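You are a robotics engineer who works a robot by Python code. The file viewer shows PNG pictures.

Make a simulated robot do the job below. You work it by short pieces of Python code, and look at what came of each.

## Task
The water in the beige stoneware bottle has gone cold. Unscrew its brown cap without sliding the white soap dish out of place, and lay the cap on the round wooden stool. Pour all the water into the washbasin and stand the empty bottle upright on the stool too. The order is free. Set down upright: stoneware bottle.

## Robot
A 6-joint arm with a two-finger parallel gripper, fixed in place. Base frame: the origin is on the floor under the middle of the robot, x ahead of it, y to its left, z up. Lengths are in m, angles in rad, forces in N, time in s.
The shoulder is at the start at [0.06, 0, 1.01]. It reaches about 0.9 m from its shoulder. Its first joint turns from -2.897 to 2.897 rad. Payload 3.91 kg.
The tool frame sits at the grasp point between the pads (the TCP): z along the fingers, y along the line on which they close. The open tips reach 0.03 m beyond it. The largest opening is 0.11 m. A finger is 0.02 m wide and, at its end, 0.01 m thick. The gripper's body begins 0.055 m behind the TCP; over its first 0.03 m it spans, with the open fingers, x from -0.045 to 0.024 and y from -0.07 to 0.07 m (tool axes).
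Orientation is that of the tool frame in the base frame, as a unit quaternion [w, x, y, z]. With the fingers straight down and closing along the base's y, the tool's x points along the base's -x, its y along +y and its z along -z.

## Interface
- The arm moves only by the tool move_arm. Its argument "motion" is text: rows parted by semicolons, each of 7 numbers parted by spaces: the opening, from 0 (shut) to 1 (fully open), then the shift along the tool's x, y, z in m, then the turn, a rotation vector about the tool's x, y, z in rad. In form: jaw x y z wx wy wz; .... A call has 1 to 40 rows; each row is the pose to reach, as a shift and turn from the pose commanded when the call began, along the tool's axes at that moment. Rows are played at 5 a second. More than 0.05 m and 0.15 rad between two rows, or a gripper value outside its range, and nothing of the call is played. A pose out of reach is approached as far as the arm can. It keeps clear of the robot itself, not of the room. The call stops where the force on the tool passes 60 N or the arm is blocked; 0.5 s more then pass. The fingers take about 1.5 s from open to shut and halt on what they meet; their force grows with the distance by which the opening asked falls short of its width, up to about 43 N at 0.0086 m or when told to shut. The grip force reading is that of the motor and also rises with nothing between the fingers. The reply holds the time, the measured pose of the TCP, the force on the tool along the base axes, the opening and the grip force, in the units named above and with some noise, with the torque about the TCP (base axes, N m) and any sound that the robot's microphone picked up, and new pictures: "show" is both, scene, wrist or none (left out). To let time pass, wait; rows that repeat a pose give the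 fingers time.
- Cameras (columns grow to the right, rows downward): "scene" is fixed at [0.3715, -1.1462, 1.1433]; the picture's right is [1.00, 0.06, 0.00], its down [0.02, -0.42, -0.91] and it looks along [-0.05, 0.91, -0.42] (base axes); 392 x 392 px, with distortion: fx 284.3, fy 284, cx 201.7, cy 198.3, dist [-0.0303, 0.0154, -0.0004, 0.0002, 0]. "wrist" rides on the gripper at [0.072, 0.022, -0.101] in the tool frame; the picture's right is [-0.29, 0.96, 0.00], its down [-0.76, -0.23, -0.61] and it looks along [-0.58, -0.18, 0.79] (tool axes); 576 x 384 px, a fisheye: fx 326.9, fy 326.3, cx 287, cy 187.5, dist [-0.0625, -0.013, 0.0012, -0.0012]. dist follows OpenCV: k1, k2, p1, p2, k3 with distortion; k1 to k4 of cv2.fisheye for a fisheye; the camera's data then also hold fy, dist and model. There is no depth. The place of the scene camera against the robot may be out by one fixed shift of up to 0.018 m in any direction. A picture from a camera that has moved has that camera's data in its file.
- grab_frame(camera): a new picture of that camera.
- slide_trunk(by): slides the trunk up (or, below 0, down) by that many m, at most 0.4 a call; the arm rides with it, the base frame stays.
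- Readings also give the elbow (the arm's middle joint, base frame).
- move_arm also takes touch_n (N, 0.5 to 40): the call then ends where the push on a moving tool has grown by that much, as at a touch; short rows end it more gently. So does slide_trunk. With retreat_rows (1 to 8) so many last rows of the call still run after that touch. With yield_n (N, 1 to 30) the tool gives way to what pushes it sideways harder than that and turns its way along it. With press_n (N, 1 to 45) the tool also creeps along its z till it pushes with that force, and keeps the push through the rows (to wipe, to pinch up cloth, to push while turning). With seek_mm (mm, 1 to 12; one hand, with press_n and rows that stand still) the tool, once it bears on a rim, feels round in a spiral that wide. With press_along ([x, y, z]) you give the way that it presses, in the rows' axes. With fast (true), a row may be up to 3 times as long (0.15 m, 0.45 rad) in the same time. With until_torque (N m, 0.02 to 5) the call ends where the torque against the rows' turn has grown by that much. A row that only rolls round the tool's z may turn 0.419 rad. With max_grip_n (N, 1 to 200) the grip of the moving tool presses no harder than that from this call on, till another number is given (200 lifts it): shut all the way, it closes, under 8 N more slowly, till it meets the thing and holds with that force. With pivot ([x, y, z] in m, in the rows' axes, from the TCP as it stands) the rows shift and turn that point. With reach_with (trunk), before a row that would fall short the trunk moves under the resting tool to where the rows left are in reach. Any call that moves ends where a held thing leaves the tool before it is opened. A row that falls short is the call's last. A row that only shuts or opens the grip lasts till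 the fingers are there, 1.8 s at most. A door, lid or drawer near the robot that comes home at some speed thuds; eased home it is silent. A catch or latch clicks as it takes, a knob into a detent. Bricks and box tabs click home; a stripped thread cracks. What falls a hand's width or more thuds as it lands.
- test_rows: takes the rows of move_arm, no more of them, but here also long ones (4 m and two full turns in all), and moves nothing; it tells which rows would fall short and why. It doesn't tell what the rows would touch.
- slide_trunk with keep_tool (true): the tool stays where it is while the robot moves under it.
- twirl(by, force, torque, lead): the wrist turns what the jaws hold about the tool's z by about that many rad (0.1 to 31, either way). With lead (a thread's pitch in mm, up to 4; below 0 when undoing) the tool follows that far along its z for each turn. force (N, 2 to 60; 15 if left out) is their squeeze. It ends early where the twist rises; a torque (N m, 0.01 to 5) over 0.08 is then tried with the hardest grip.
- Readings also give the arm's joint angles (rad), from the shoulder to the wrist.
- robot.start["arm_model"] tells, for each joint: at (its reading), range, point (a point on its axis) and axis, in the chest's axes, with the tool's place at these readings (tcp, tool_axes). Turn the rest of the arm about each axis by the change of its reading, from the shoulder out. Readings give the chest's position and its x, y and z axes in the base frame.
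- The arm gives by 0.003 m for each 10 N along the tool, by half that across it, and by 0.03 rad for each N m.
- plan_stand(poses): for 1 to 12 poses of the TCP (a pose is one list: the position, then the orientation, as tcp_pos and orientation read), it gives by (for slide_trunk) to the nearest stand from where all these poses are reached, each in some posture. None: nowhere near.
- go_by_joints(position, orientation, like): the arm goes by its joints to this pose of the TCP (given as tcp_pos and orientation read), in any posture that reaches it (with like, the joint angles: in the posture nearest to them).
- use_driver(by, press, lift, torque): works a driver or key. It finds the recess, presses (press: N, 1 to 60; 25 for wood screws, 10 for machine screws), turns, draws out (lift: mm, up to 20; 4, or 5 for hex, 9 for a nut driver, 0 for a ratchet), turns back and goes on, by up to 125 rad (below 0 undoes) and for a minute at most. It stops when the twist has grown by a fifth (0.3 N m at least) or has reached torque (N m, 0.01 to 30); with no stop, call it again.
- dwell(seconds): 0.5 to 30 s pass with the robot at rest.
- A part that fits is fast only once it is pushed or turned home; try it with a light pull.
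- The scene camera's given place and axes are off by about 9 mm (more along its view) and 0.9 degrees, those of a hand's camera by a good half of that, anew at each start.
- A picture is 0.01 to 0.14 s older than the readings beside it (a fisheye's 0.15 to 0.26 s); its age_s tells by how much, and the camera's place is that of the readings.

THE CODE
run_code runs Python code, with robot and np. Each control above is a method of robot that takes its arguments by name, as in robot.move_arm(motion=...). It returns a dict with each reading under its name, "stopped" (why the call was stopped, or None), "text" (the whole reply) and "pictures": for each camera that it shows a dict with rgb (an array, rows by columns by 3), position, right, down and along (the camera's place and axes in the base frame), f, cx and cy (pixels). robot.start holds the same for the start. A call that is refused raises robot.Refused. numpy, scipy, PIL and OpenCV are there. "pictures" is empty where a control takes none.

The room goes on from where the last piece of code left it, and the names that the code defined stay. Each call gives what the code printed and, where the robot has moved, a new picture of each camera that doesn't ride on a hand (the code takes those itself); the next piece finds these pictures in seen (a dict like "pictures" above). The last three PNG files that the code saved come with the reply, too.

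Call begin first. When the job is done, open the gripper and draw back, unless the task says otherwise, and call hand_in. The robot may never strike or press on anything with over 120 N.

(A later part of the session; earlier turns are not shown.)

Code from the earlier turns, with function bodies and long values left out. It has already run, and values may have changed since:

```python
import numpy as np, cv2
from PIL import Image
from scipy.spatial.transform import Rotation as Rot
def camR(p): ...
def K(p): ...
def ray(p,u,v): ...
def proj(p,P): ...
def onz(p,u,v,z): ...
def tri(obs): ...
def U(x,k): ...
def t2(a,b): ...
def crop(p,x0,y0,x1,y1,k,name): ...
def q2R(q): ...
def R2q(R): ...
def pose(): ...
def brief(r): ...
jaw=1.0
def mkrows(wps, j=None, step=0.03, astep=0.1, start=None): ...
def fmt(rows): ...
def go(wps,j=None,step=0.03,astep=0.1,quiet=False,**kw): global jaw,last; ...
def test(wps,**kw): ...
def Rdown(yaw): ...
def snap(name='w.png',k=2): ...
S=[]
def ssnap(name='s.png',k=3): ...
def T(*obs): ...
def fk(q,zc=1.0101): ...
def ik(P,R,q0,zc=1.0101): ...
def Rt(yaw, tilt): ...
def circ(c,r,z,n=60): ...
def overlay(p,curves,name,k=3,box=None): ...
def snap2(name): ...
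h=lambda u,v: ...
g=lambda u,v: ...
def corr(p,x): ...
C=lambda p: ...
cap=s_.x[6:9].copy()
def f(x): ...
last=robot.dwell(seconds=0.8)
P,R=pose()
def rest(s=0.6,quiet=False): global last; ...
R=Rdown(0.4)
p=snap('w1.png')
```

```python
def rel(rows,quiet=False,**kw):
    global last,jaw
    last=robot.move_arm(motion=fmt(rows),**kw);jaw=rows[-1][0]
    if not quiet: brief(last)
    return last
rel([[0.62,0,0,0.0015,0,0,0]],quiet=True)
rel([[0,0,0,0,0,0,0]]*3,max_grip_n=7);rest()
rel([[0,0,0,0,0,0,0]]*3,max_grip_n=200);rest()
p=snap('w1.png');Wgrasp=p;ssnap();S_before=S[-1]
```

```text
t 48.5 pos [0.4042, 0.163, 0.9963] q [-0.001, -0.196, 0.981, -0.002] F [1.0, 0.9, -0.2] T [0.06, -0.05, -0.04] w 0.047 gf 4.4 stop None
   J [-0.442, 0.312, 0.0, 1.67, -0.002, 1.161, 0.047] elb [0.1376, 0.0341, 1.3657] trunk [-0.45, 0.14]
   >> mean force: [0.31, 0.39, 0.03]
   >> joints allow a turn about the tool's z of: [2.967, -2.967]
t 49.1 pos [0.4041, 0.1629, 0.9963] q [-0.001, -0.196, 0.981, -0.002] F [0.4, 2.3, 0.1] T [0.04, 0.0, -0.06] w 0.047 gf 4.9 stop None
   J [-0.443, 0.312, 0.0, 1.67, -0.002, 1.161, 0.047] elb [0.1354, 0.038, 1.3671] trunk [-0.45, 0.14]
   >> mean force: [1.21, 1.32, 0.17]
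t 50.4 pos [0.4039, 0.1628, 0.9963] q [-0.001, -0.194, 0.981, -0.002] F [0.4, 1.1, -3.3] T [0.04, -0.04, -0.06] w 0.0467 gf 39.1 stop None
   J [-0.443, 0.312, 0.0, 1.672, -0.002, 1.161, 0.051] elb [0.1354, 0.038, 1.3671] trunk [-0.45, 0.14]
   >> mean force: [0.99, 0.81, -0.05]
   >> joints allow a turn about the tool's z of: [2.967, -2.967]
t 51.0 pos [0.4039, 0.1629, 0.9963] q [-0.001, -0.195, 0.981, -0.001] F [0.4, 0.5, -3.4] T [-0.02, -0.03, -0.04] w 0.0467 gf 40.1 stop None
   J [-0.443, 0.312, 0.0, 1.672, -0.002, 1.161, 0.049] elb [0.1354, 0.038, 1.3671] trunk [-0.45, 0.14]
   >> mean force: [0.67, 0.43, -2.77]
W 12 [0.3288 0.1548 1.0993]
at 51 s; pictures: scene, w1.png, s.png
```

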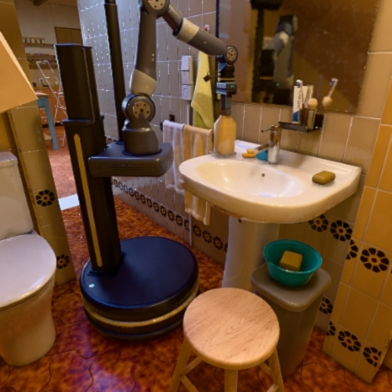

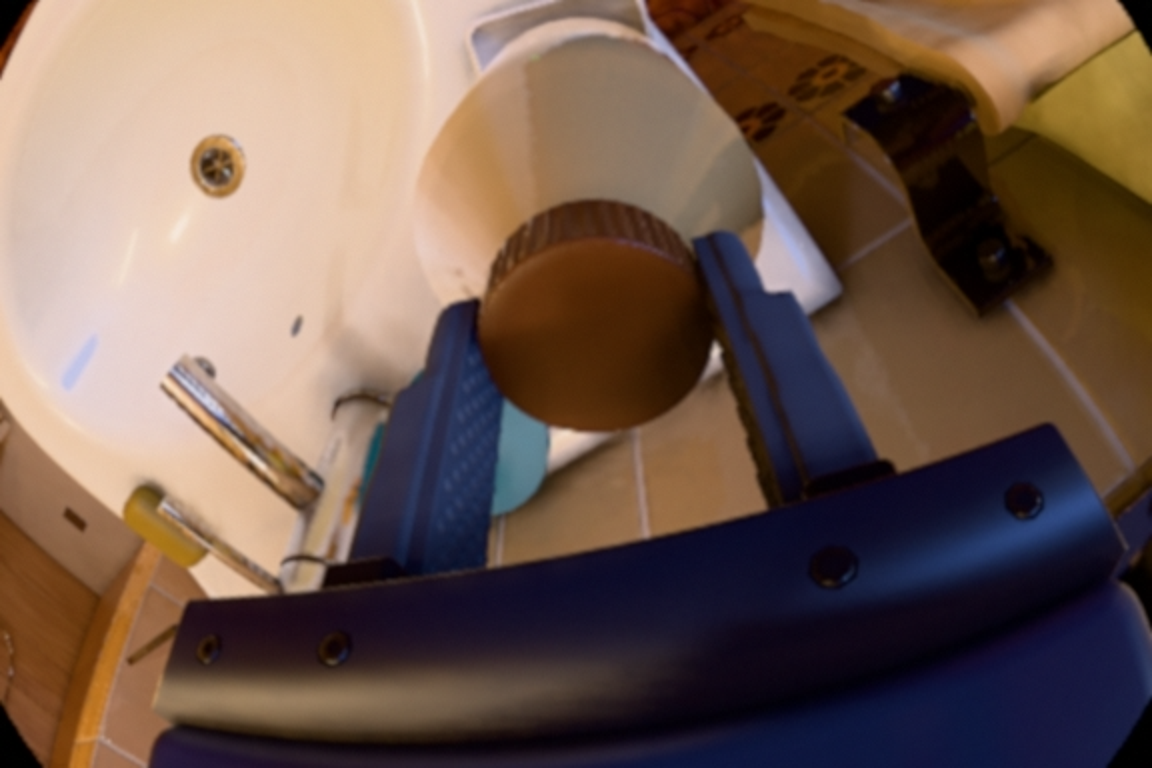

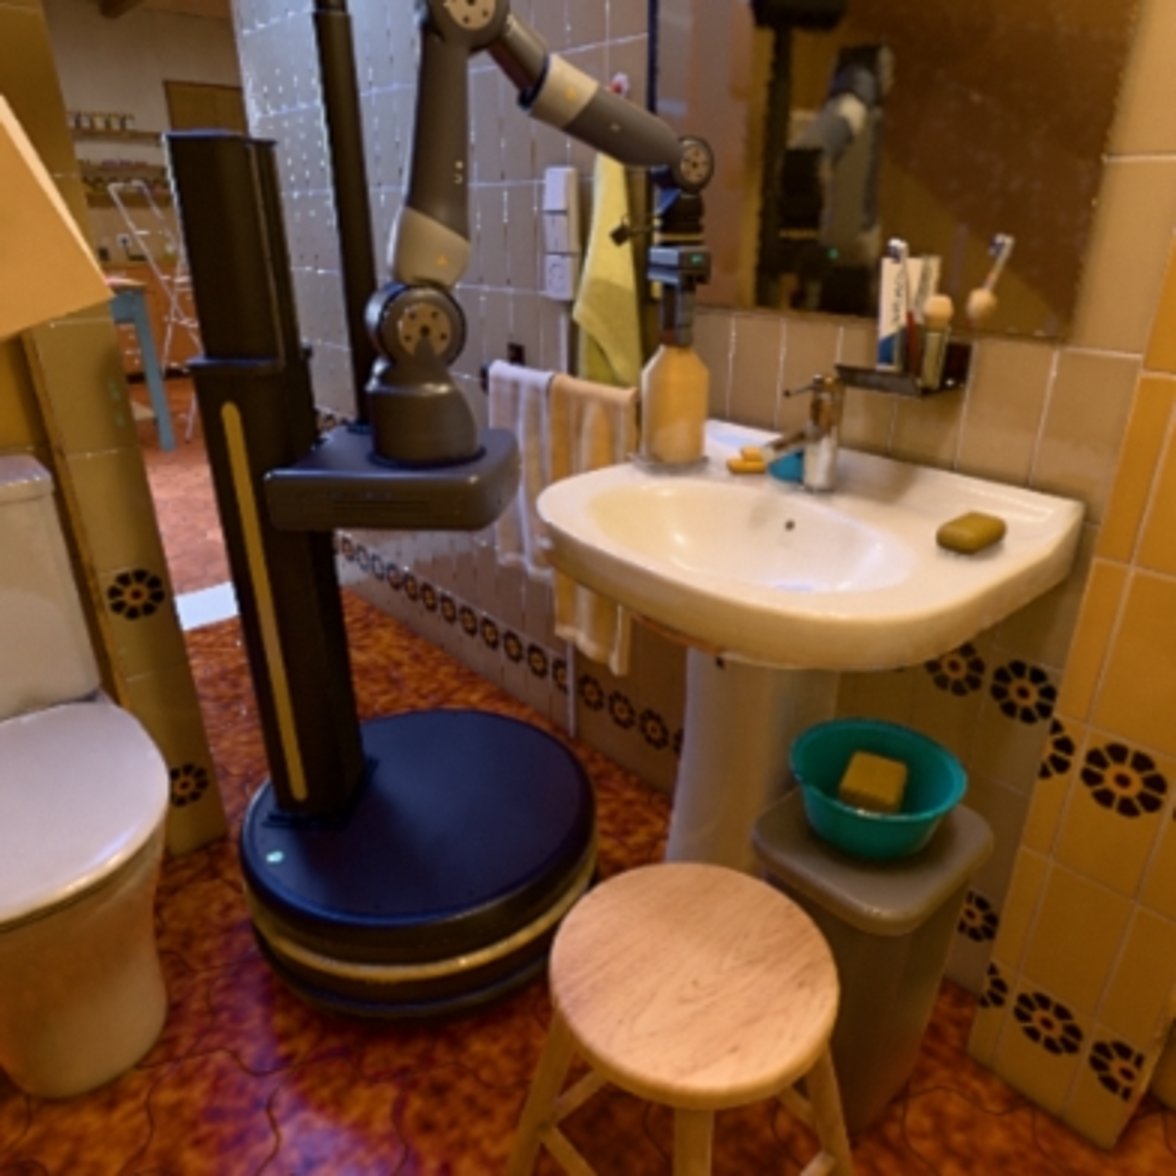

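```python
rel([[0,0,0,-0.001*i,0,0,0] for i in range(1,10)]);rest(1.0)
pa=snap('w1.png');rest(3.0);pb=snap('w2.png')
Image.fromarray(np.hstack([x['rgb'][0:240,200:400] for x in (Wgrasp,pa,pb)])).resize((1800,720),Image.BICUBIC).save('m.png')
```

```text
t 53.9 pos [0.4022, 0.163, 1.0062] q [-0.002, -0.196, 0.981, -0.002] F [-0.2, 0.1, -14.1] T [0.02, 0.03, 0.01] w 0.0467 gf 39.6 stop None
   J [-0.447, 0.298, 0.0, 1.656, -0.002, 1.189, 0.052] elb [0.1306, 0.0354, 1.3668] trunk [-0.45, 0.14]
   >> joints allow a turn about the tool's z of: [2.967, -2.967]
t 54.9 pos [0.4022, 0.1628, 1.0064] q [-0.002, -0.195, 0.981, -0.002] F [-0.2, -0.7, -15.2] T [0.01, 0.02, -0.01] w 0.0467 gf 40.0 stop None
   J [-0.445, 0.298, 0.0, 1.656, -0.002, 1.19, 0.051] elb [0.1306, 0.0354, 1.3668] trunk [-0.45, 0.14]
   >> mean force: [-0.25, 0.02, -15.03]
W 13 [0.327  0.1562 1.1079]
t 57.9 pos [0.4022, 0.1629, 1.0063] q [-0.002, -0.195, 0.981, -0.002] F [-0.4, 0.5, -15.6] T [0.02, -0.03, 0.03] w 0.0467 gf 39.4 stop None
   J [-0.445, 0.298, 0.0, 1.656, -0.002, 1.19, 0.051] elb [0.1306, 0.0354, 1.3668] trunk [-0.45, 0.14]
   >> mean force: [-0.06, -0.05, -15.07]
W 14 [0.327  0.1562 1.1079]
at 58 s; pictures: scene, w1.png, w2.png, m.png
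```

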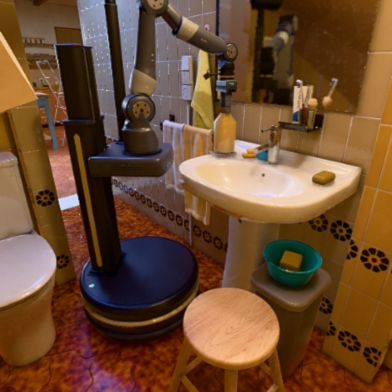

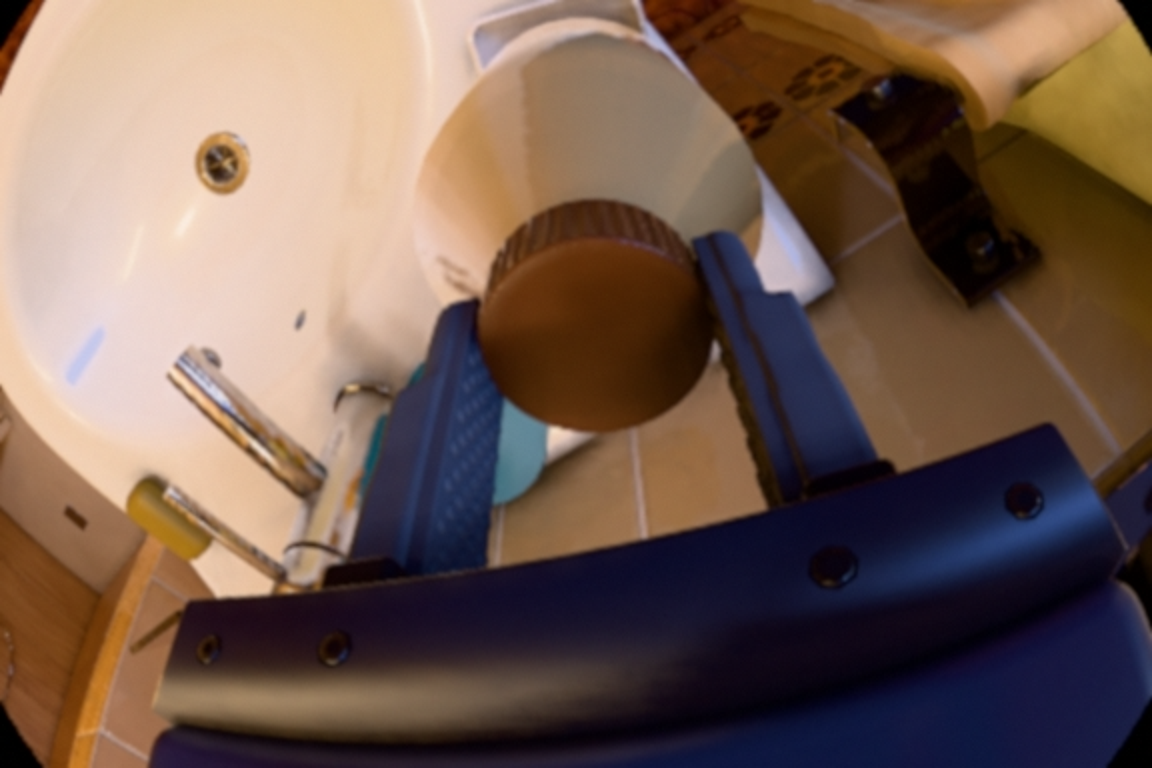

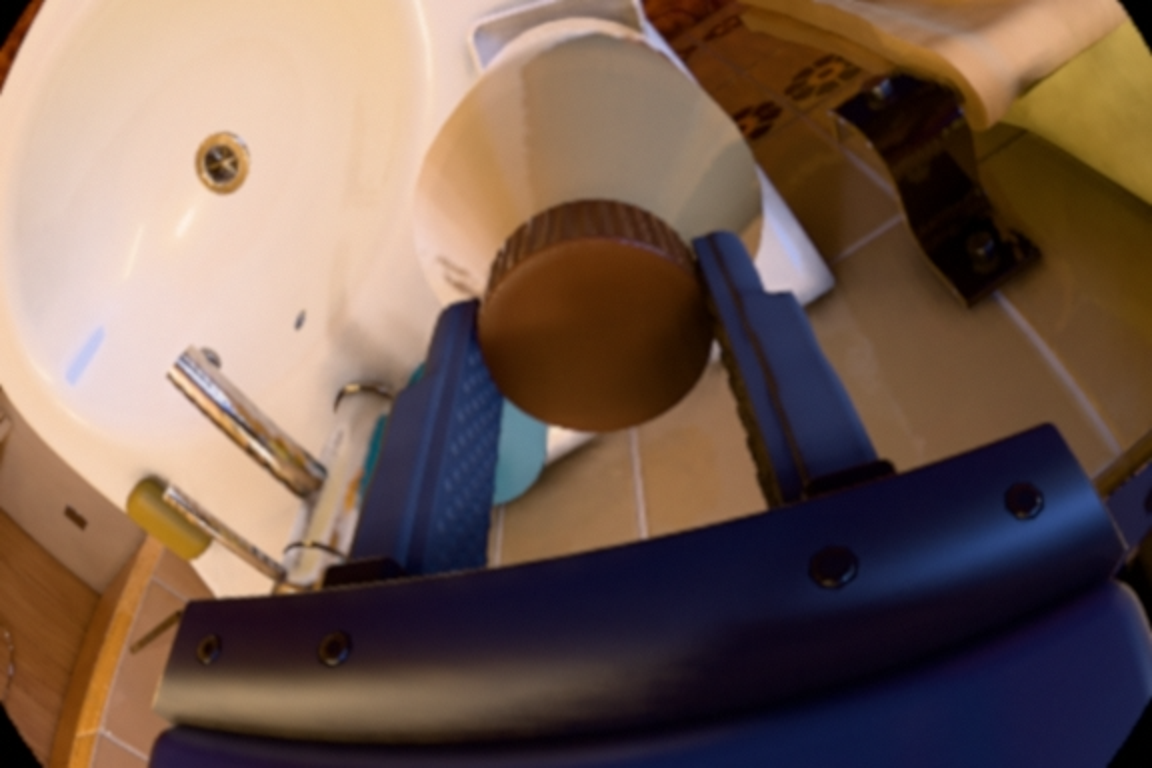

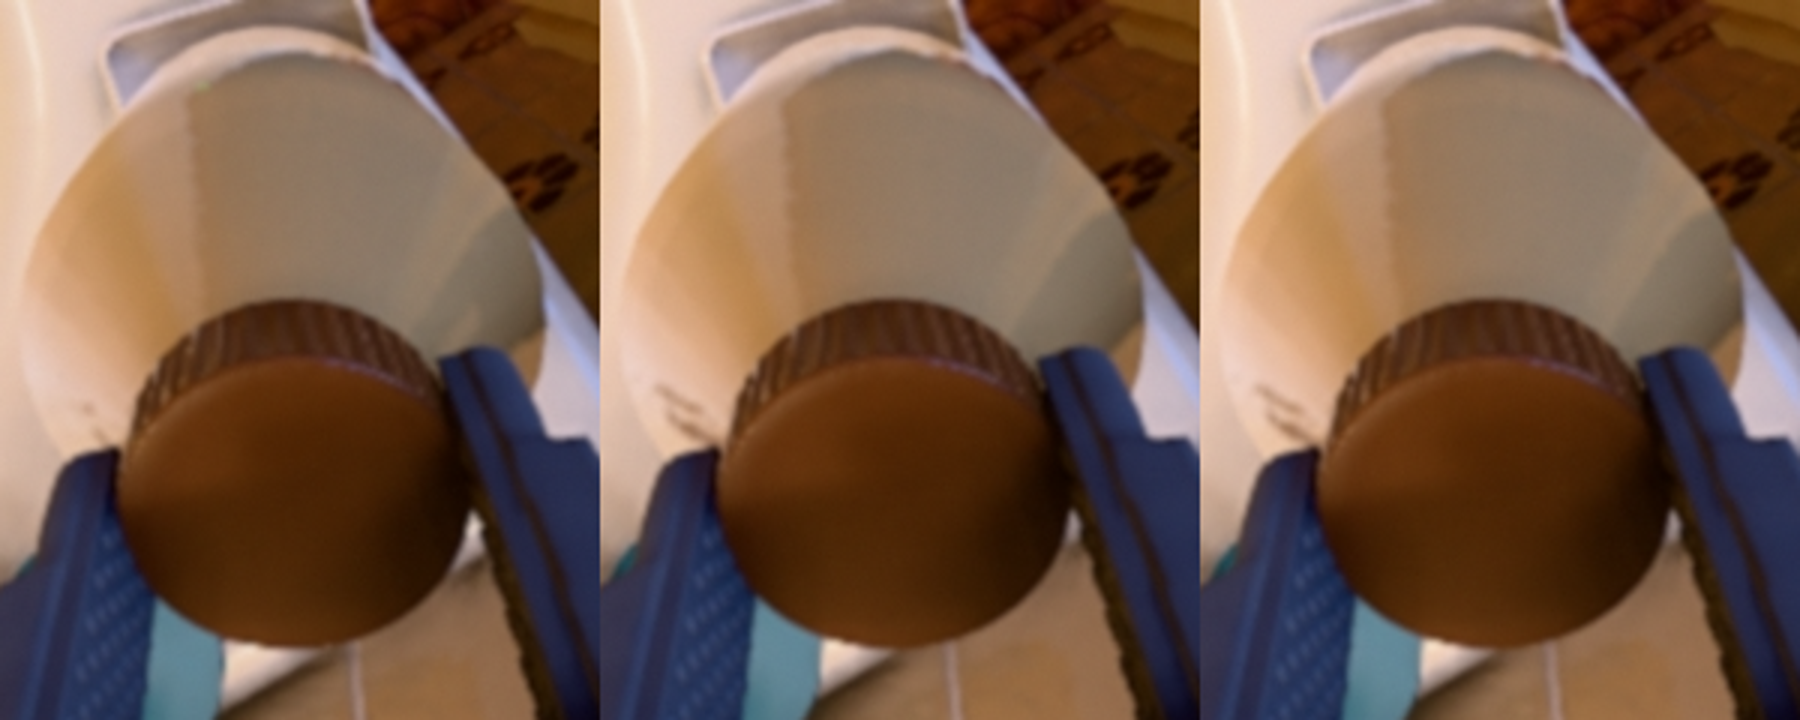

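```python
def smooth(wps,v=0.10,w=0.4,j=None,nmin=4,quiet=False,dry=False,**kw):
    # eased polyline in base frame; v, w: mean speeds
    global last,jaw
    p0,R0=pose();Ps=[p0]+[np.array(a[0],float) for a in wps];Rs=[R0]+[a[1] for a in wps]
    d=[max(np.linalg.norm(Ps[i+1]-Ps[i])/v,np.linalg.norm(Rot.from_matrix(Rs[i].T@Rs[i+1]).as_rotvec())/w,1e-6) for i in range(len(wps))]
    cum=np.r_[0,np.cumsum(d)];n=int(np.clip(np.ceil(cum[-1]*5),nmin,40))
    rows=[]
    for i in range(1,n+1):
        s=(1-np.cos(np.pi*i/n))/2*cum[-1];k=min(np.searchsorted(cum,s,'right')-1,len(d)-1);a=(s-cum[k])/d[k]
        P=Ps[k]+(Ps[k+1]-Ps[k])*a;R=Rs[k]@Rot.from_rotvec(a*Rot.from_matrix(Rs[k].T@Rs[k+1]).as_rotvec()).as_matrix()
        rows.append([jaw if j is None else j,*(R0.T@(P-p0)),*Rot.from_matrix(R0.T@R).as_rotvec()])
    if dry:
        print(robot.test_rows(motion=fmt(rows))['text']);return rows
    return rel(rows,quiet=quiet,**kw)
smooth([((0.402,0.163,1.05),Rdown(0.4))],v=0.04)
smooth([((0.38,-0.12,1.05),Rdown(-0.1))],v=0.08);rest(quiet=True)
snap('w1.png');ssnap()
smooth([((0.385,-0.5,1.04),Rdown(-0.6))],v=0.08,dry=True);
```

```text
t 59.6 pos [0.4026, 0.1631, 1.0508] q [0.001, -0.2, 0.98, 0.001] F [0.3, -0.6, -14.6] T [0.01, 0.0, 0.0] w 0.0467 gf 39.5 stop None
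   J [-0.442, 0.246, 0.0, 1.578, 0.002, 1.314, 0.037] elb [0.1142, 0.0261, 1.37] trunk [-0.45, 0.14]
   >> joints allow a turn about the tool's z of: [2.967, -2.967]
t 64.4 pos [0.3805, -0.1199, 1.0499] q [0.001, 0.05, 0.999, 0.001] F [-0.2, 0.2, -15.3] T [-0.02, 0.04, -0.01] w 0.0467 gf 39.2 stop None
   J [0.36, 0.15, 0.0, 1.691, 0.003, 1.299, -0.262] elb [0.082, -0.0071, 1.3744] trunk [-0.45, 0.14]
   >> joints allow a turn about the tool's z of: [3.142, -2.618]
W 15 [ 0.3117 -0.0904  1.1505]
every row is in reach
at 65 s; pictures: scene, w1.png, s.png
```

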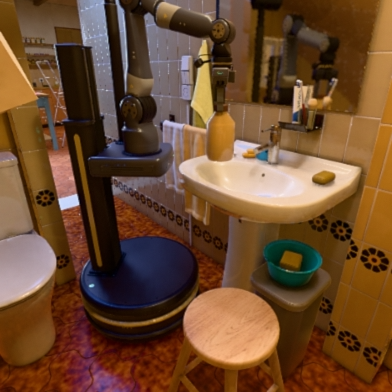

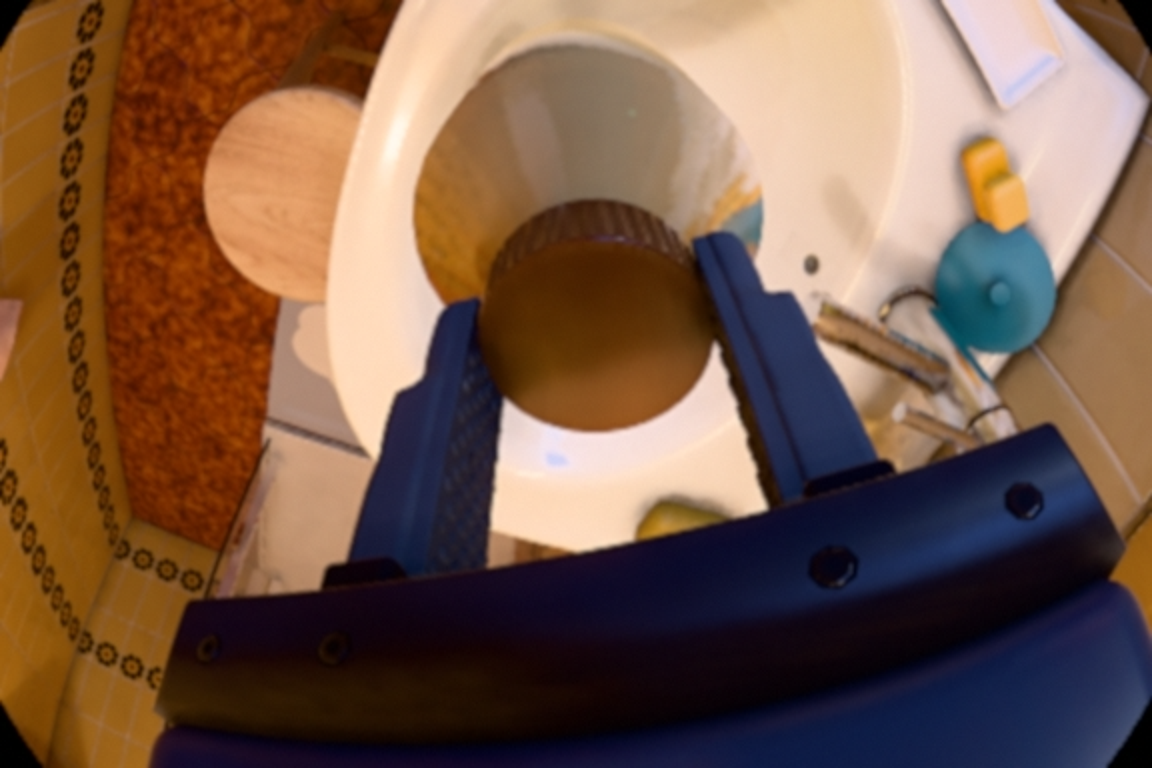

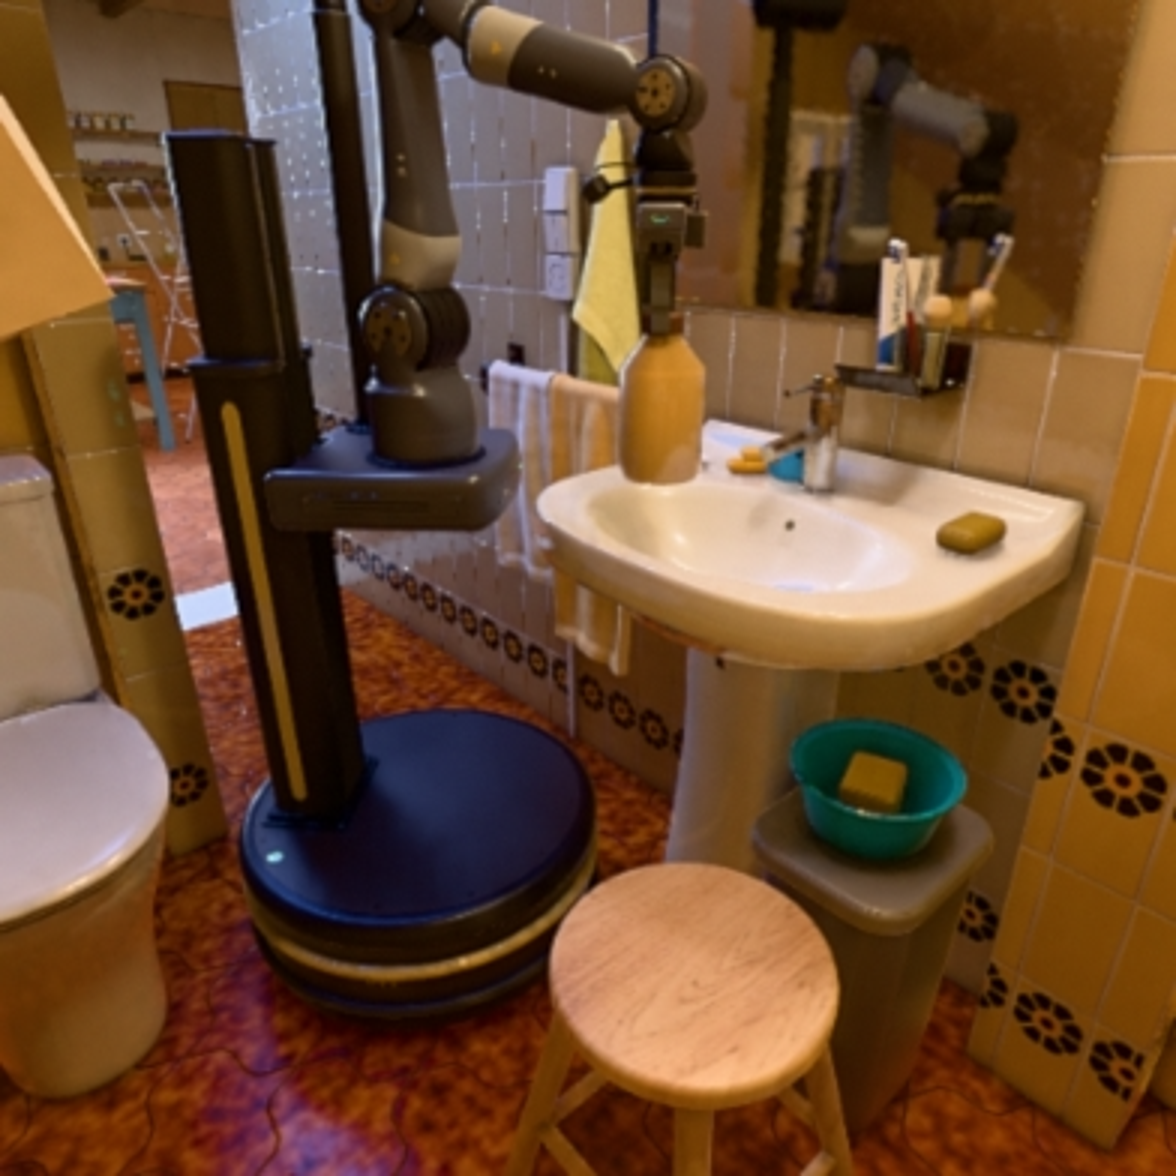

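```python
smooth([((0.385,-0.5,1.04),Rdown(-0.6))],v=0.08);rest(quiet=True)
smooth([((0.40,-0.53,0.86),Rdown(-0.6))],v=0.06);rest(quiet=True)
last=robot.slide_trunk(by=-0.12);brief(last);rest()
snap('w1.png');ssnap()
B=np.array([0.445,-0.532])
smooth([((B[0],B[1],0.69),Rdown(-0.6))],v=0.05,dry=True);
```

```text
t 70.3 pos [0.3859, -0.5015, 1.041] q [-0.004, 0.292, 0.956, -0.003] F [-0.4, 1.1, -14.8] T [0.03, 0.02, 0.0] w 0.0467 gf 39.1 stop None
   J [0.991, 0.871, 0.0, 0.668, -0.007, 1.6, -0.398] elb [0.1994, -0.2188, 1.2662] trunk [-0.45, 0.14]
   >> joints allow a turn about the tool's z of: [3.316, -2.618]
t 75.2 pos [0.3999, -0.5277, 0.8616] q [0.003, 0.297, 0.955, 0.002] F [0.3, 1.1, -14.5] T [0.01, 0.06, -0.03] w 0.0467 gf 39.4 stop None
   J [1.0, 1.115, 0.0, 0.759, 0.007, 1.262, -0.4] elb [0.229, -0.2649, 1.2] trunk [-0.45, 0.14]
   >> joints allow a turn about the tool's z of: [3.316, -2.618]
t 77.7 pos [0.3999, -0.5279, 0.7425] q [0.002, 0.297, 0.955, 0.003] F [-0.2, 0.1, -14.6] T [0.0, 0.01, -0.03] w 0.0467 gf 40.2 stop None
   J [1.0, 1.114, 0.0, 0.759, 0.007, 1.265, -0.4] elb [0.2309, -0.2632, 1.0778] trunk [-0.33, 0.26]
t 78.4 pos [0.3992, -0.5273, 0.7413] q [0.002, 0.297, 0.955, 0.003] F [0.0, -0.5, -15.8] T [0.01, -0.02, 0.02] w 0.0467 gf 39.4 stop None
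   J [1.0, 1.114, 0.0, 0.761, 0.007, 1.264, -0.4] elb [0.2309, -0.2632, 1.0778] trunk [-0.33, 0.26]
   >> mean force: [-0.01, -0.09, -15.01]
W 16 [ 0.3542 -0.4694  0.8431]
every row is in reach
at 78 s; pictures: scene, w1.png, s.png
```

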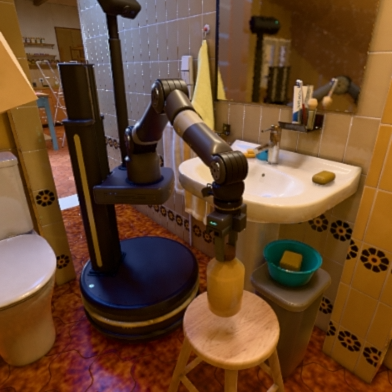

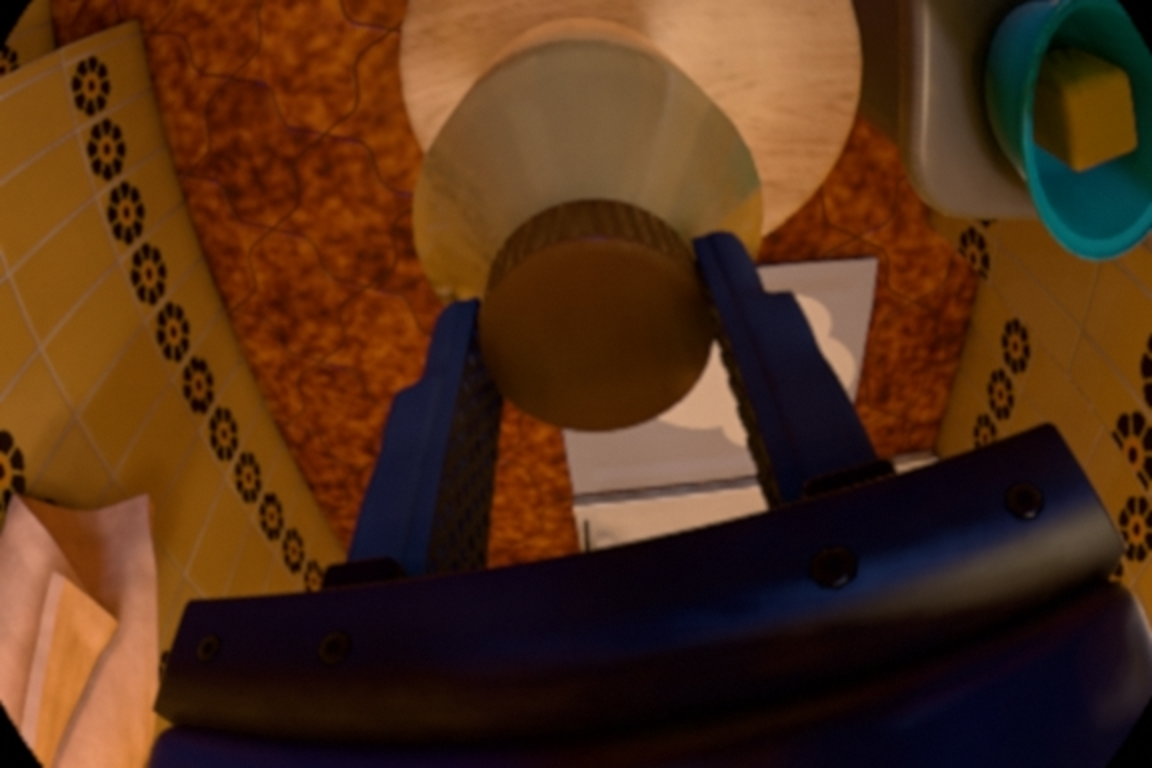

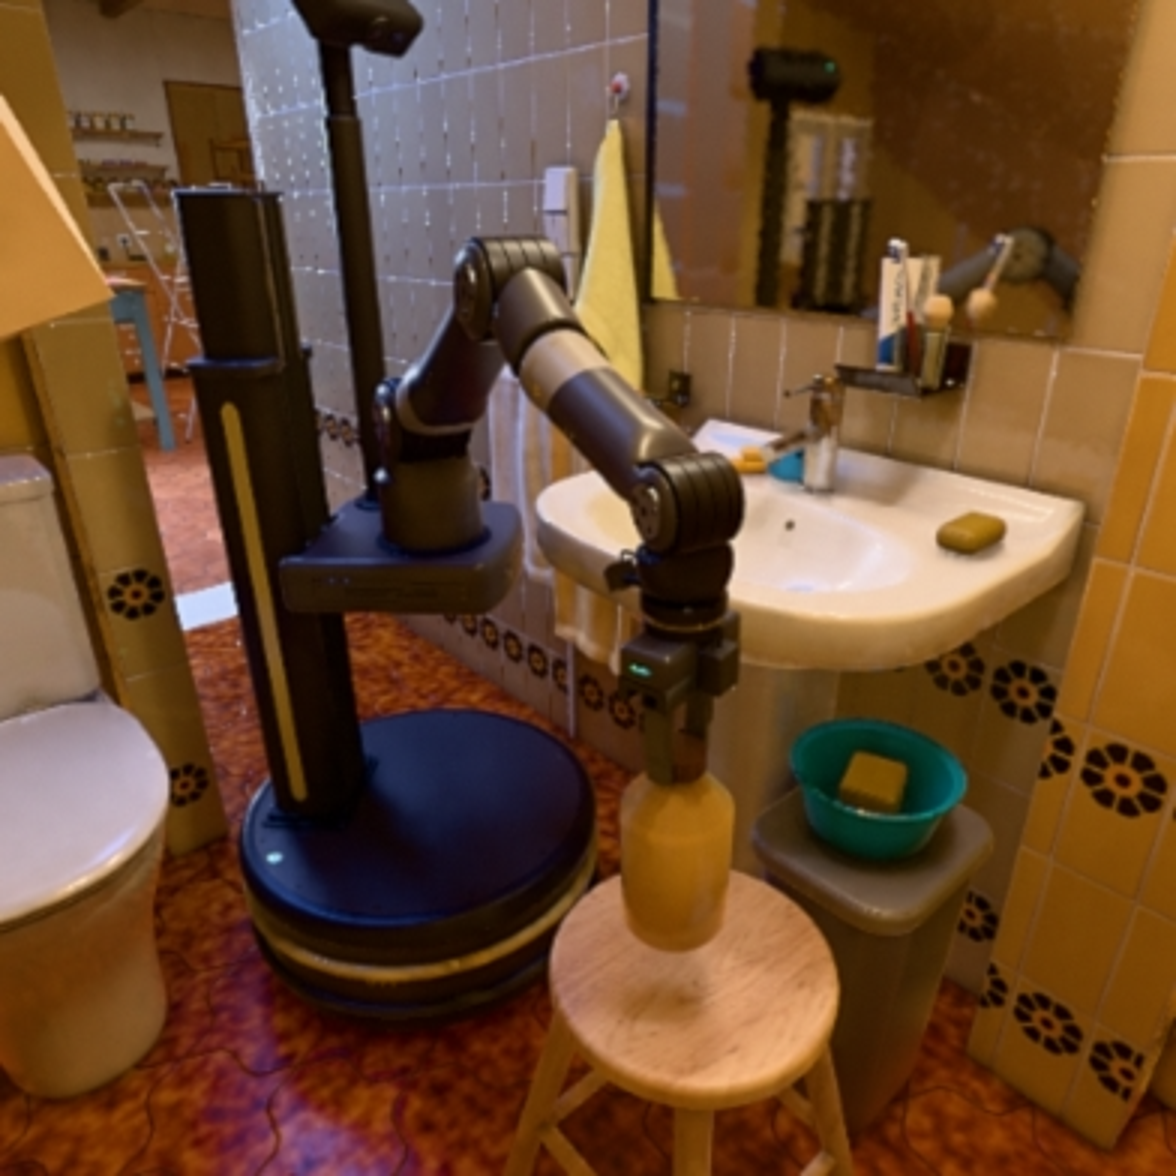

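```python
smooth([((B[0],B[1],0.68),Rdown(-0.6))],v=0.04);rest()
go([((B[0],B[1],0.62),Rdown(-0.6))],step=0.002,touch_n=8);rest()
snap('w1.png');ssnap()
```

```text
t 80.7 pos [0.4452, -0.5309, 0.6779] q [0.001, 0.297, 0.955, -0.002] F [0.8, -0.3, -14.1] T [0.04, 0.03, 0.02] w 0.0467 gf 39.7 stop None
   J [0.942, 1.3, 0.0, 0.576, 0.0, 1.26, -0.34] elb [0.2605, -0.2785, 1.0171] trunk [-0.33, 0.26]
   >> joints allow a turn about the tool's z of: [3.316, -2.618]
t 81.3 pos [0.4449, -0.531, 0.6779] q [0.001, 0.297, 0.955, -0.002] F [-0.1, 0.8, -15.0] T [0.0, 0.01, 0.01] w 0.0467 gf 39.8 stop None
   J [0.942, 1.3, 0.0, 0.576, 0.0, 1.26, -0.34] elb [0.2605, -0.2785, 1.0171] trunk [-0.33, 0.26]
   >> mean force: [-0.29, -0.12, -14.8]
t 85.6 pos [0.4454, -0.533, 0.6516] q [0.0, 0.298, 0.955, 0.0] F [-0.2, 0.2, -12.7] T [0.05, 0.0, 0.01] w 0.0467 gf 39.5 stop stopped in row 19: the force on the tool changed by as much as was asked; the commanded pose now lies on the row's line, as far along as the tool got
   J [0.944, 1.353, 0.0, 0.559, 0.0, 1.229, -0.34] elb [0.2644, -0.2824, 0.9954] trunk [-0.329, 0.261]
   >> joints allow a turn about the tool's z of: [3.316, -2.618]
   >> stopped in row 19: the force on the tool changed by as much as was asked; the commanded pose now lies on the row's line, as far along as the tool got
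t 86.2 pos [0.4455, -0.533, 0.6516] q [0.0, 0.298, 0.955, 0.0] F [0.8, 0.0, -15.0] T [0.05, 0.0, 0.04] w 0.0467 gf 39.1 stop None
   J [0.944, 1.353, 0.0, 0.559, 0.0, 1.229, -0.34] elb [0.2644, -0.2824, 0.9954] trunk [-0.329, 0.261]
   >> mean force: [0.44, 0.31, -13.5]
W 17 [ 0.3992 -0.4742  0.7508]
at 86 s; pictures: scene, w1.png, s.png
```

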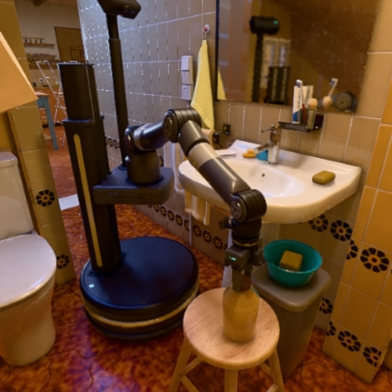

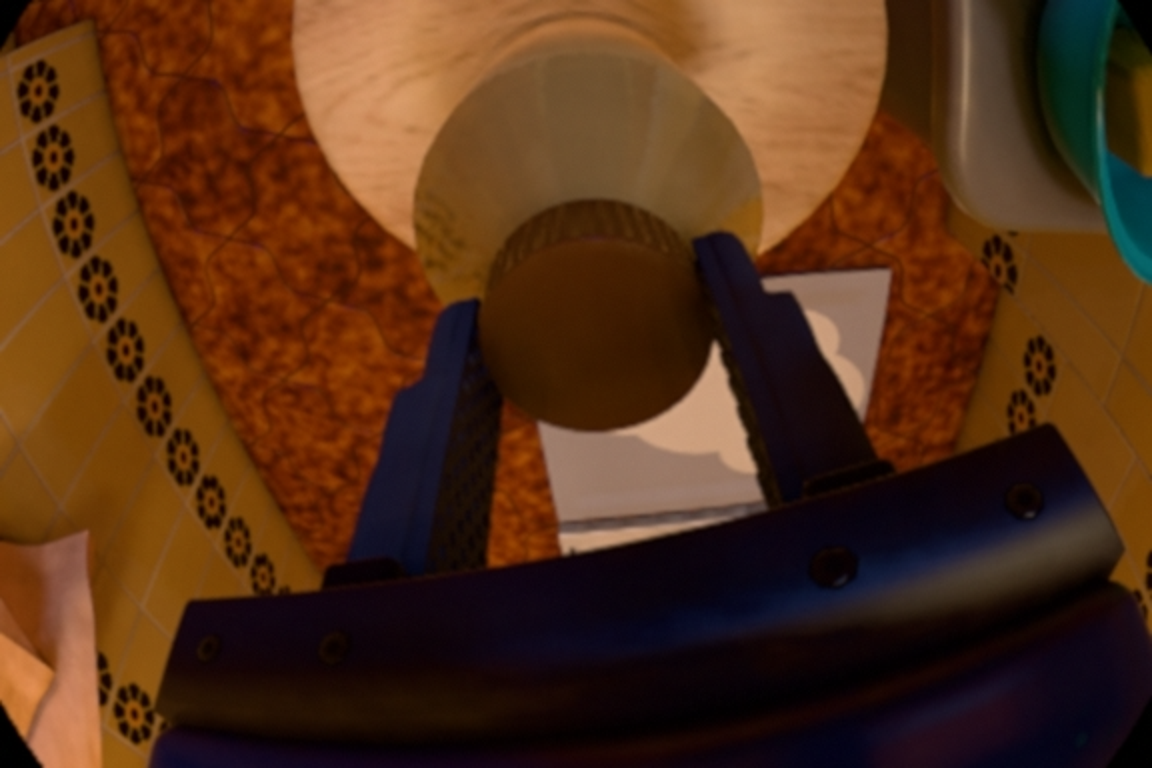

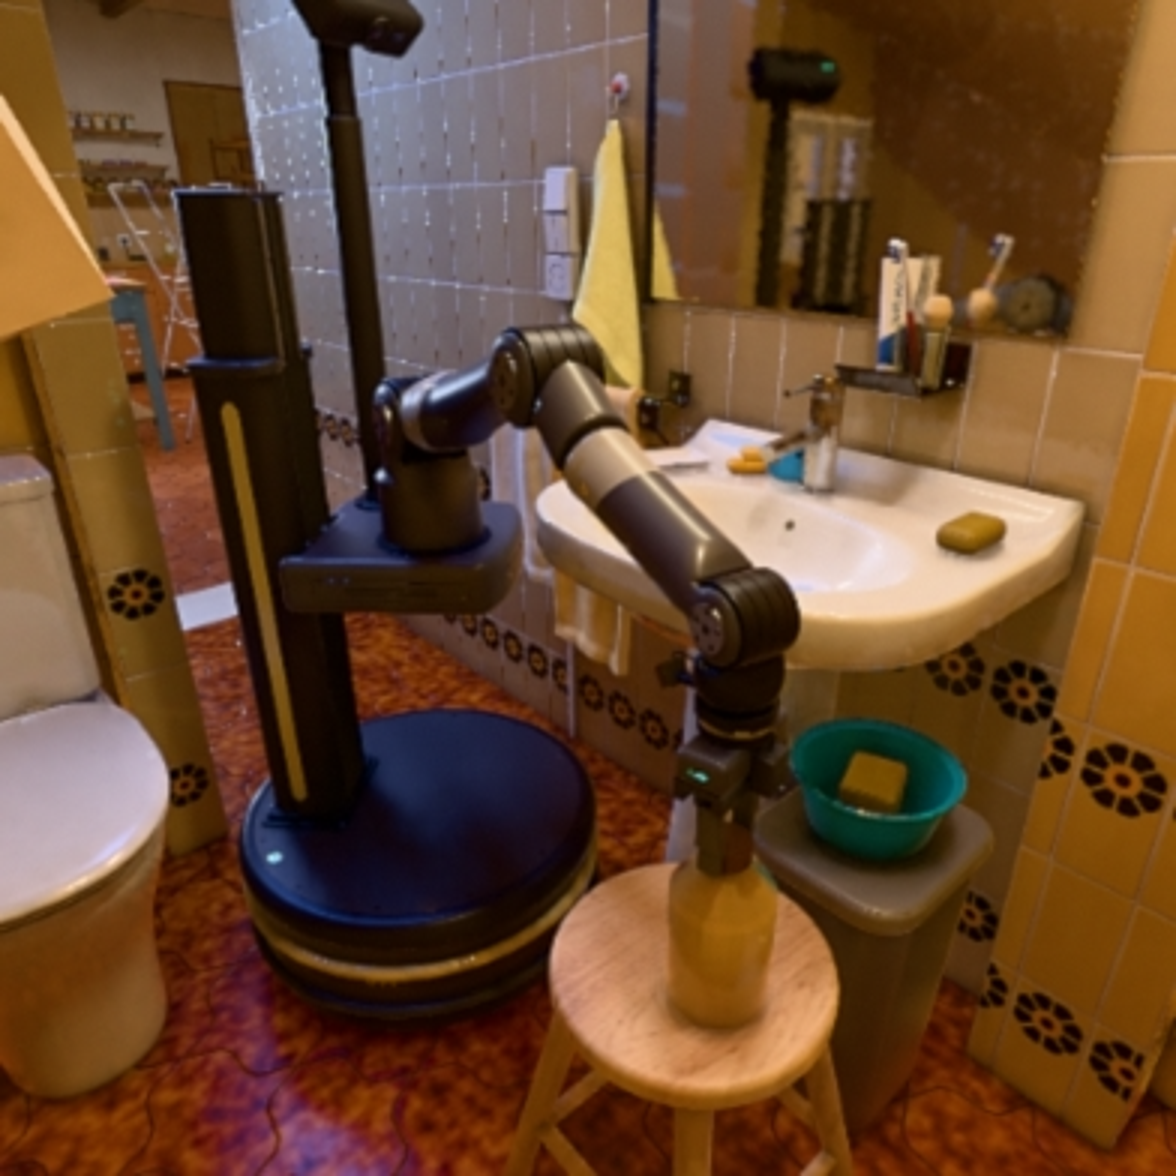

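```python
rel([[0,0,0,0.001*i,0,0,0] for i in range(1,4)],quiet=True);rest()
```

```text
t 87.5 pos [0.4457, -0.5322, 0.6509] q [-0.001, 0.298, 0.955, 0.001] F [1.8, -1.1, -3.7] T [0.28, 0.04, -0.03] w 0.0467 gf 39.8 stop None
   J [0.944, 1.36, 0.0, 0.548, 0.002, 1.236, -0.34] elb [0.2649, -0.2809, 0.9948] trunk [-0.329, 0.261]
   >> mean force: [1.26, -0.39, -4.23]
at 88 s; pictures: scene
```

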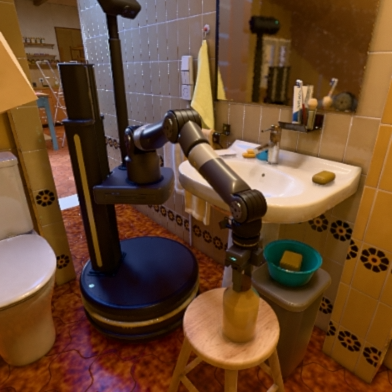

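```python
rel([[0,0,0,0.0012,0,0,0]],quiet=True);rest()
rel([[0.56,0,0,0,0,0,0]]*2,quiet=True);rest()
p=snap('w1.png')
def capfit(p,z,guess,r=0.0237,show='a.png'):
    overlay(C(p),[circ(guess,r,z),circ(guess,r,z-0.019)],show,4,(170,30,420,280))
P,R=pose();capfit(p,0.6405,P)
```

```text
t 88.6 pos [0.4457, -0.5324, 0.6509] q [0.001, 0.298, 0.955, 0.005] F [2.2, -0.4, 0.0] T [0.36, -0.07, -0.03] w 0.0467 gf 39.8 stop None
   J [0.946, 1.361, 0.0, 0.541, 0.009, 1.241, -0.346] elb [0.2655, -0.2855, 0.9932] trunk [-0.329, 0.261]
   >> mean force: [2.51, 0.08, -0.56]
t 91.4 pos [0.4458, -0.5321, 0.6494] q [0.0, 0.298, 0.955, 0.006] F [0.2, 0.5, -0.2] T [0.02, 0.02, 0.01] w 0.0614 gf 0.2 stop None
   J [0.948, 1.36, 0.0, 0.546, 0.009, 1.243, -0.346] elb [0.2645, -0.2825, 0.9934] trunk [-0.329, 0.261]
   >> mean force: [-0.2, -0.12, 0.15]
W 18 [ 0.3986 -0.4744  0.753 ]
at 91 s; pictures: scene, w1.png, a.png
```

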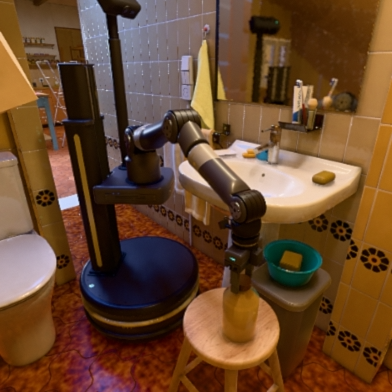

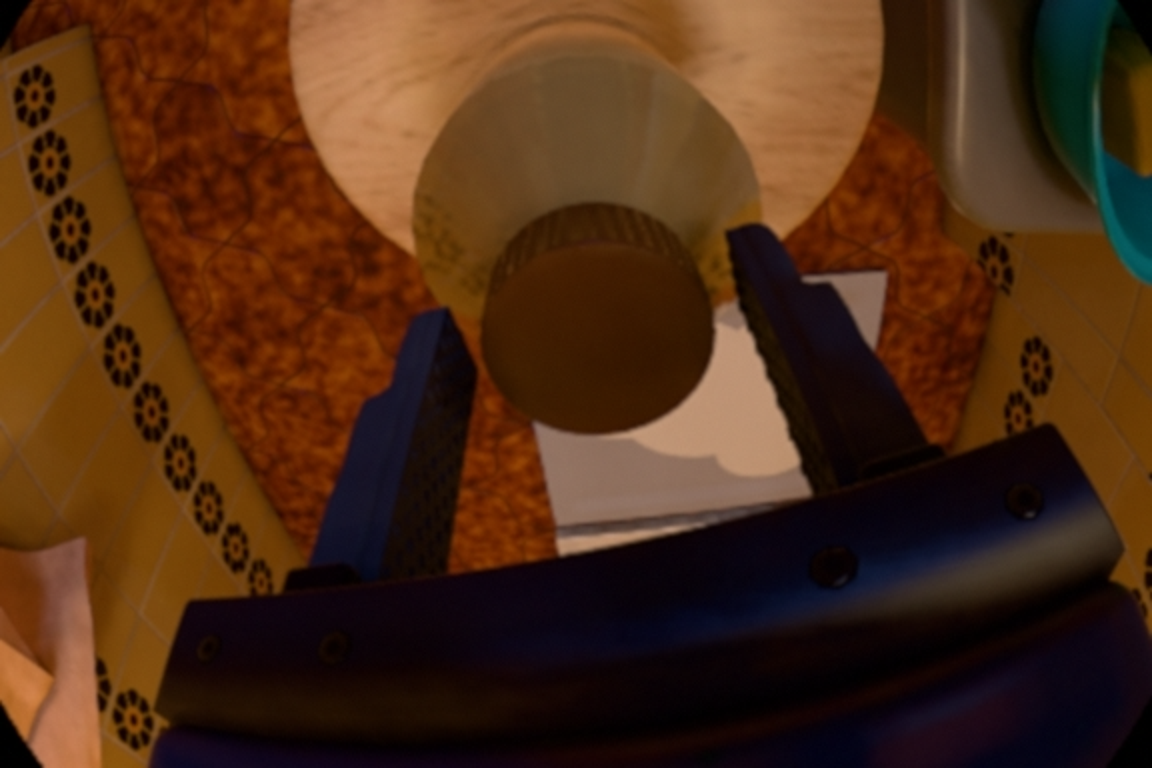

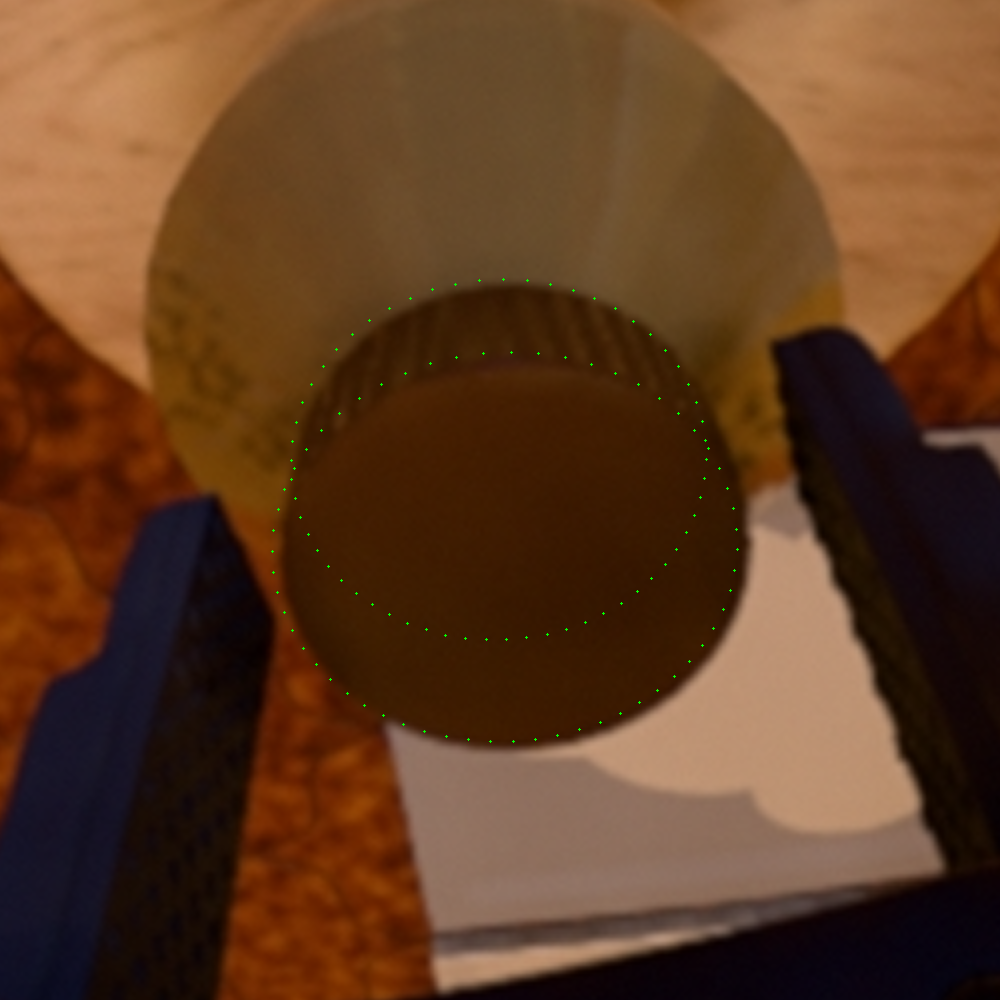

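```python
B=np.array([0.4466,-0.5318])
go([((B[0],B[1],0.6545),Rdown(-0.6),0.56)],step=0.003,quiet=True);rest()
rel([[0,0,0,0,0,0,0]]*2,max_grip_n=7,quiet=True);rest()
rel([[0,0,0,0,0,0,0]]*2,max_grip_n=200,quiet=True);rest()
pA=snap('w1.png')
rel([[0,0,0,0,0,0,0]]*8,press_n=28)
def yaw_of():
    P,R=pose();return float(np.arctan2(-R[1,0],-R[0,0]))
for k in range(6):
    r=rel([[0,0,0,0,0,0,-0.02],[0,0,0,0,0,0,-0.04]],press_n=28,quiet=True)
    print(k,'yaw %.3f'%yaw_of(),r['tcp_pos'],r['ft_force'],r['torque'],r['grip_width'],r['stopped'])
    if r['stopped']: break
print(r['text'])
pB=snap('w2.png')
```

```text
t 92.8 pos [0.4474, -0.5338, 0.6507] q [-0.001, 0.295, 0.955, -0.006] F [-0.6, -0.3, 0.0] T [-0.01, -0.01, 0.01] w 0.0614 gf 0.0 stop None
   J [0.939, 1.36, 0.0, 0.546, -0.012, 1.23, -0.335] elb [0.2685, -0.2821, 0.994] trunk [-0.329, 0.261]
   >> mean force: [-0.12, 0.3, 0.07]
t 95.2 pos [0.4482, -0.5329, 0.6512] q [-0.001, 0.294, 0.956, -0.004] F [-1.7, 2.4, 0.9] T [0.03, -0.03, -0.05] w 0.0471 gf 9.1 stop None
   J [0.941, 1.361, 0.0, 0.545, -0.007, 1.232, -0.339] elb [0.2671, -0.2842, 0.9934] trunk [-0.329, 0.261]
   >> mean force: [-2.0, 2.18, 0.12]
t 96.5 pos [0.4481, -0.5328, 0.6512] q [0.0, 0.296, 0.955, -0.005] F [-1.8, 0.8, 0.3] T [0.2, -0.02, -0.03] w 0.0466 gf 40.7 stop None
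   J [0.941, 1.358, 0.0, 0.548, -0.007, 1.229, -0.339] elb [0.2642, -0.278, 0.9932] trunk [-0.329, 0.261]
   >> mean force: [-2.09, 0.61, 0.15]
W 19 [ 0.4008 -0.4738  0.7511]
t 98.3 pos [0.4482, -0.5329, 0.6512] q [0.001, 0.296, 0.955, -0.003] F [-4.6, 5.7, 27.8] T [0.52, 0.07, -0.05] w 0.0466 gf 40.5 stop None
   J [0.941, 1.368, 0.0, 0.532, -0.003, 1.237, -0.339] elb [0.2648, -0.284, 0.9936] trunk [-0.329, 0.261]
   >> mean force: [-5.12, 5.03, 22.27]
   >> joints allow a turn about the tool's z of: [3.316, -2.618]
0 yaw -0.578 [0.447, -0.5339, 0.6504] [-2.5, 2.1, 25.6] [0.51, 0.14, -0.68] 0.0466 None
1 yaw -0.542 [0.4475, -0.5339, 0.6504] [-2.1, 0.3, 28.2] [0.62, -0.04, -0.77] 0.0464 None
2 yaw -0.507 [0.4485, -0.5342, 0.6507] [-2.0, 0.5, 27.6] [0.61, 0.01, -0.76] 0.0464 None
3 yaw -0.458 [0.4487, -0.5343, 0.6507] [0.4, 1.7, 29.3] [0.42, 0.01, -0.79] 0.0464 None
4 yaw -0.421 [0.4487, -0.5343, 0.6507] [-0.3, 1.4, 26.6] [0.33, -0.03, -0.81] 0.0464 None
5 yaw -0.384 [0.4487, -0.5342, 0.6507] [-0.7, 2.4, 29.8] [0.38, 0.03, -0.83] 0.0464 None
time: 102.6
tcp_pos: [0.4487, -0.5342, 0.6507]
orientation: [0.005, 0.191, 0.982, -0.003]
ft_force: [-0.7, 2.4, 29.8]
torque: [0.38, 0.03, -0.83]
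grip_width: 0.0464
gripper_force: 40.2
joint angles: [0.942, 1.372, 0.0, 0.525, -0.002, 1.236, -0.557]
elbow: [0.2661, -0.2845, 0.9894]
joints allow a turn about the tool's z of: [3.491, -2.443]
trunk travel left (down, up): [-0.329, 0.261]
chest position: [-0.0005, 0.0014, 0.8888]
chest axes: [[1.0, 0.0, 0.0005], [0.0, 1.0, -0.0006], [-0.0005, 0.0006, 1.0]]
W 20 [ 0.3901 -0.4865  0.7504]
at 103 s; pictures: scene, w1.png, w2.png
```

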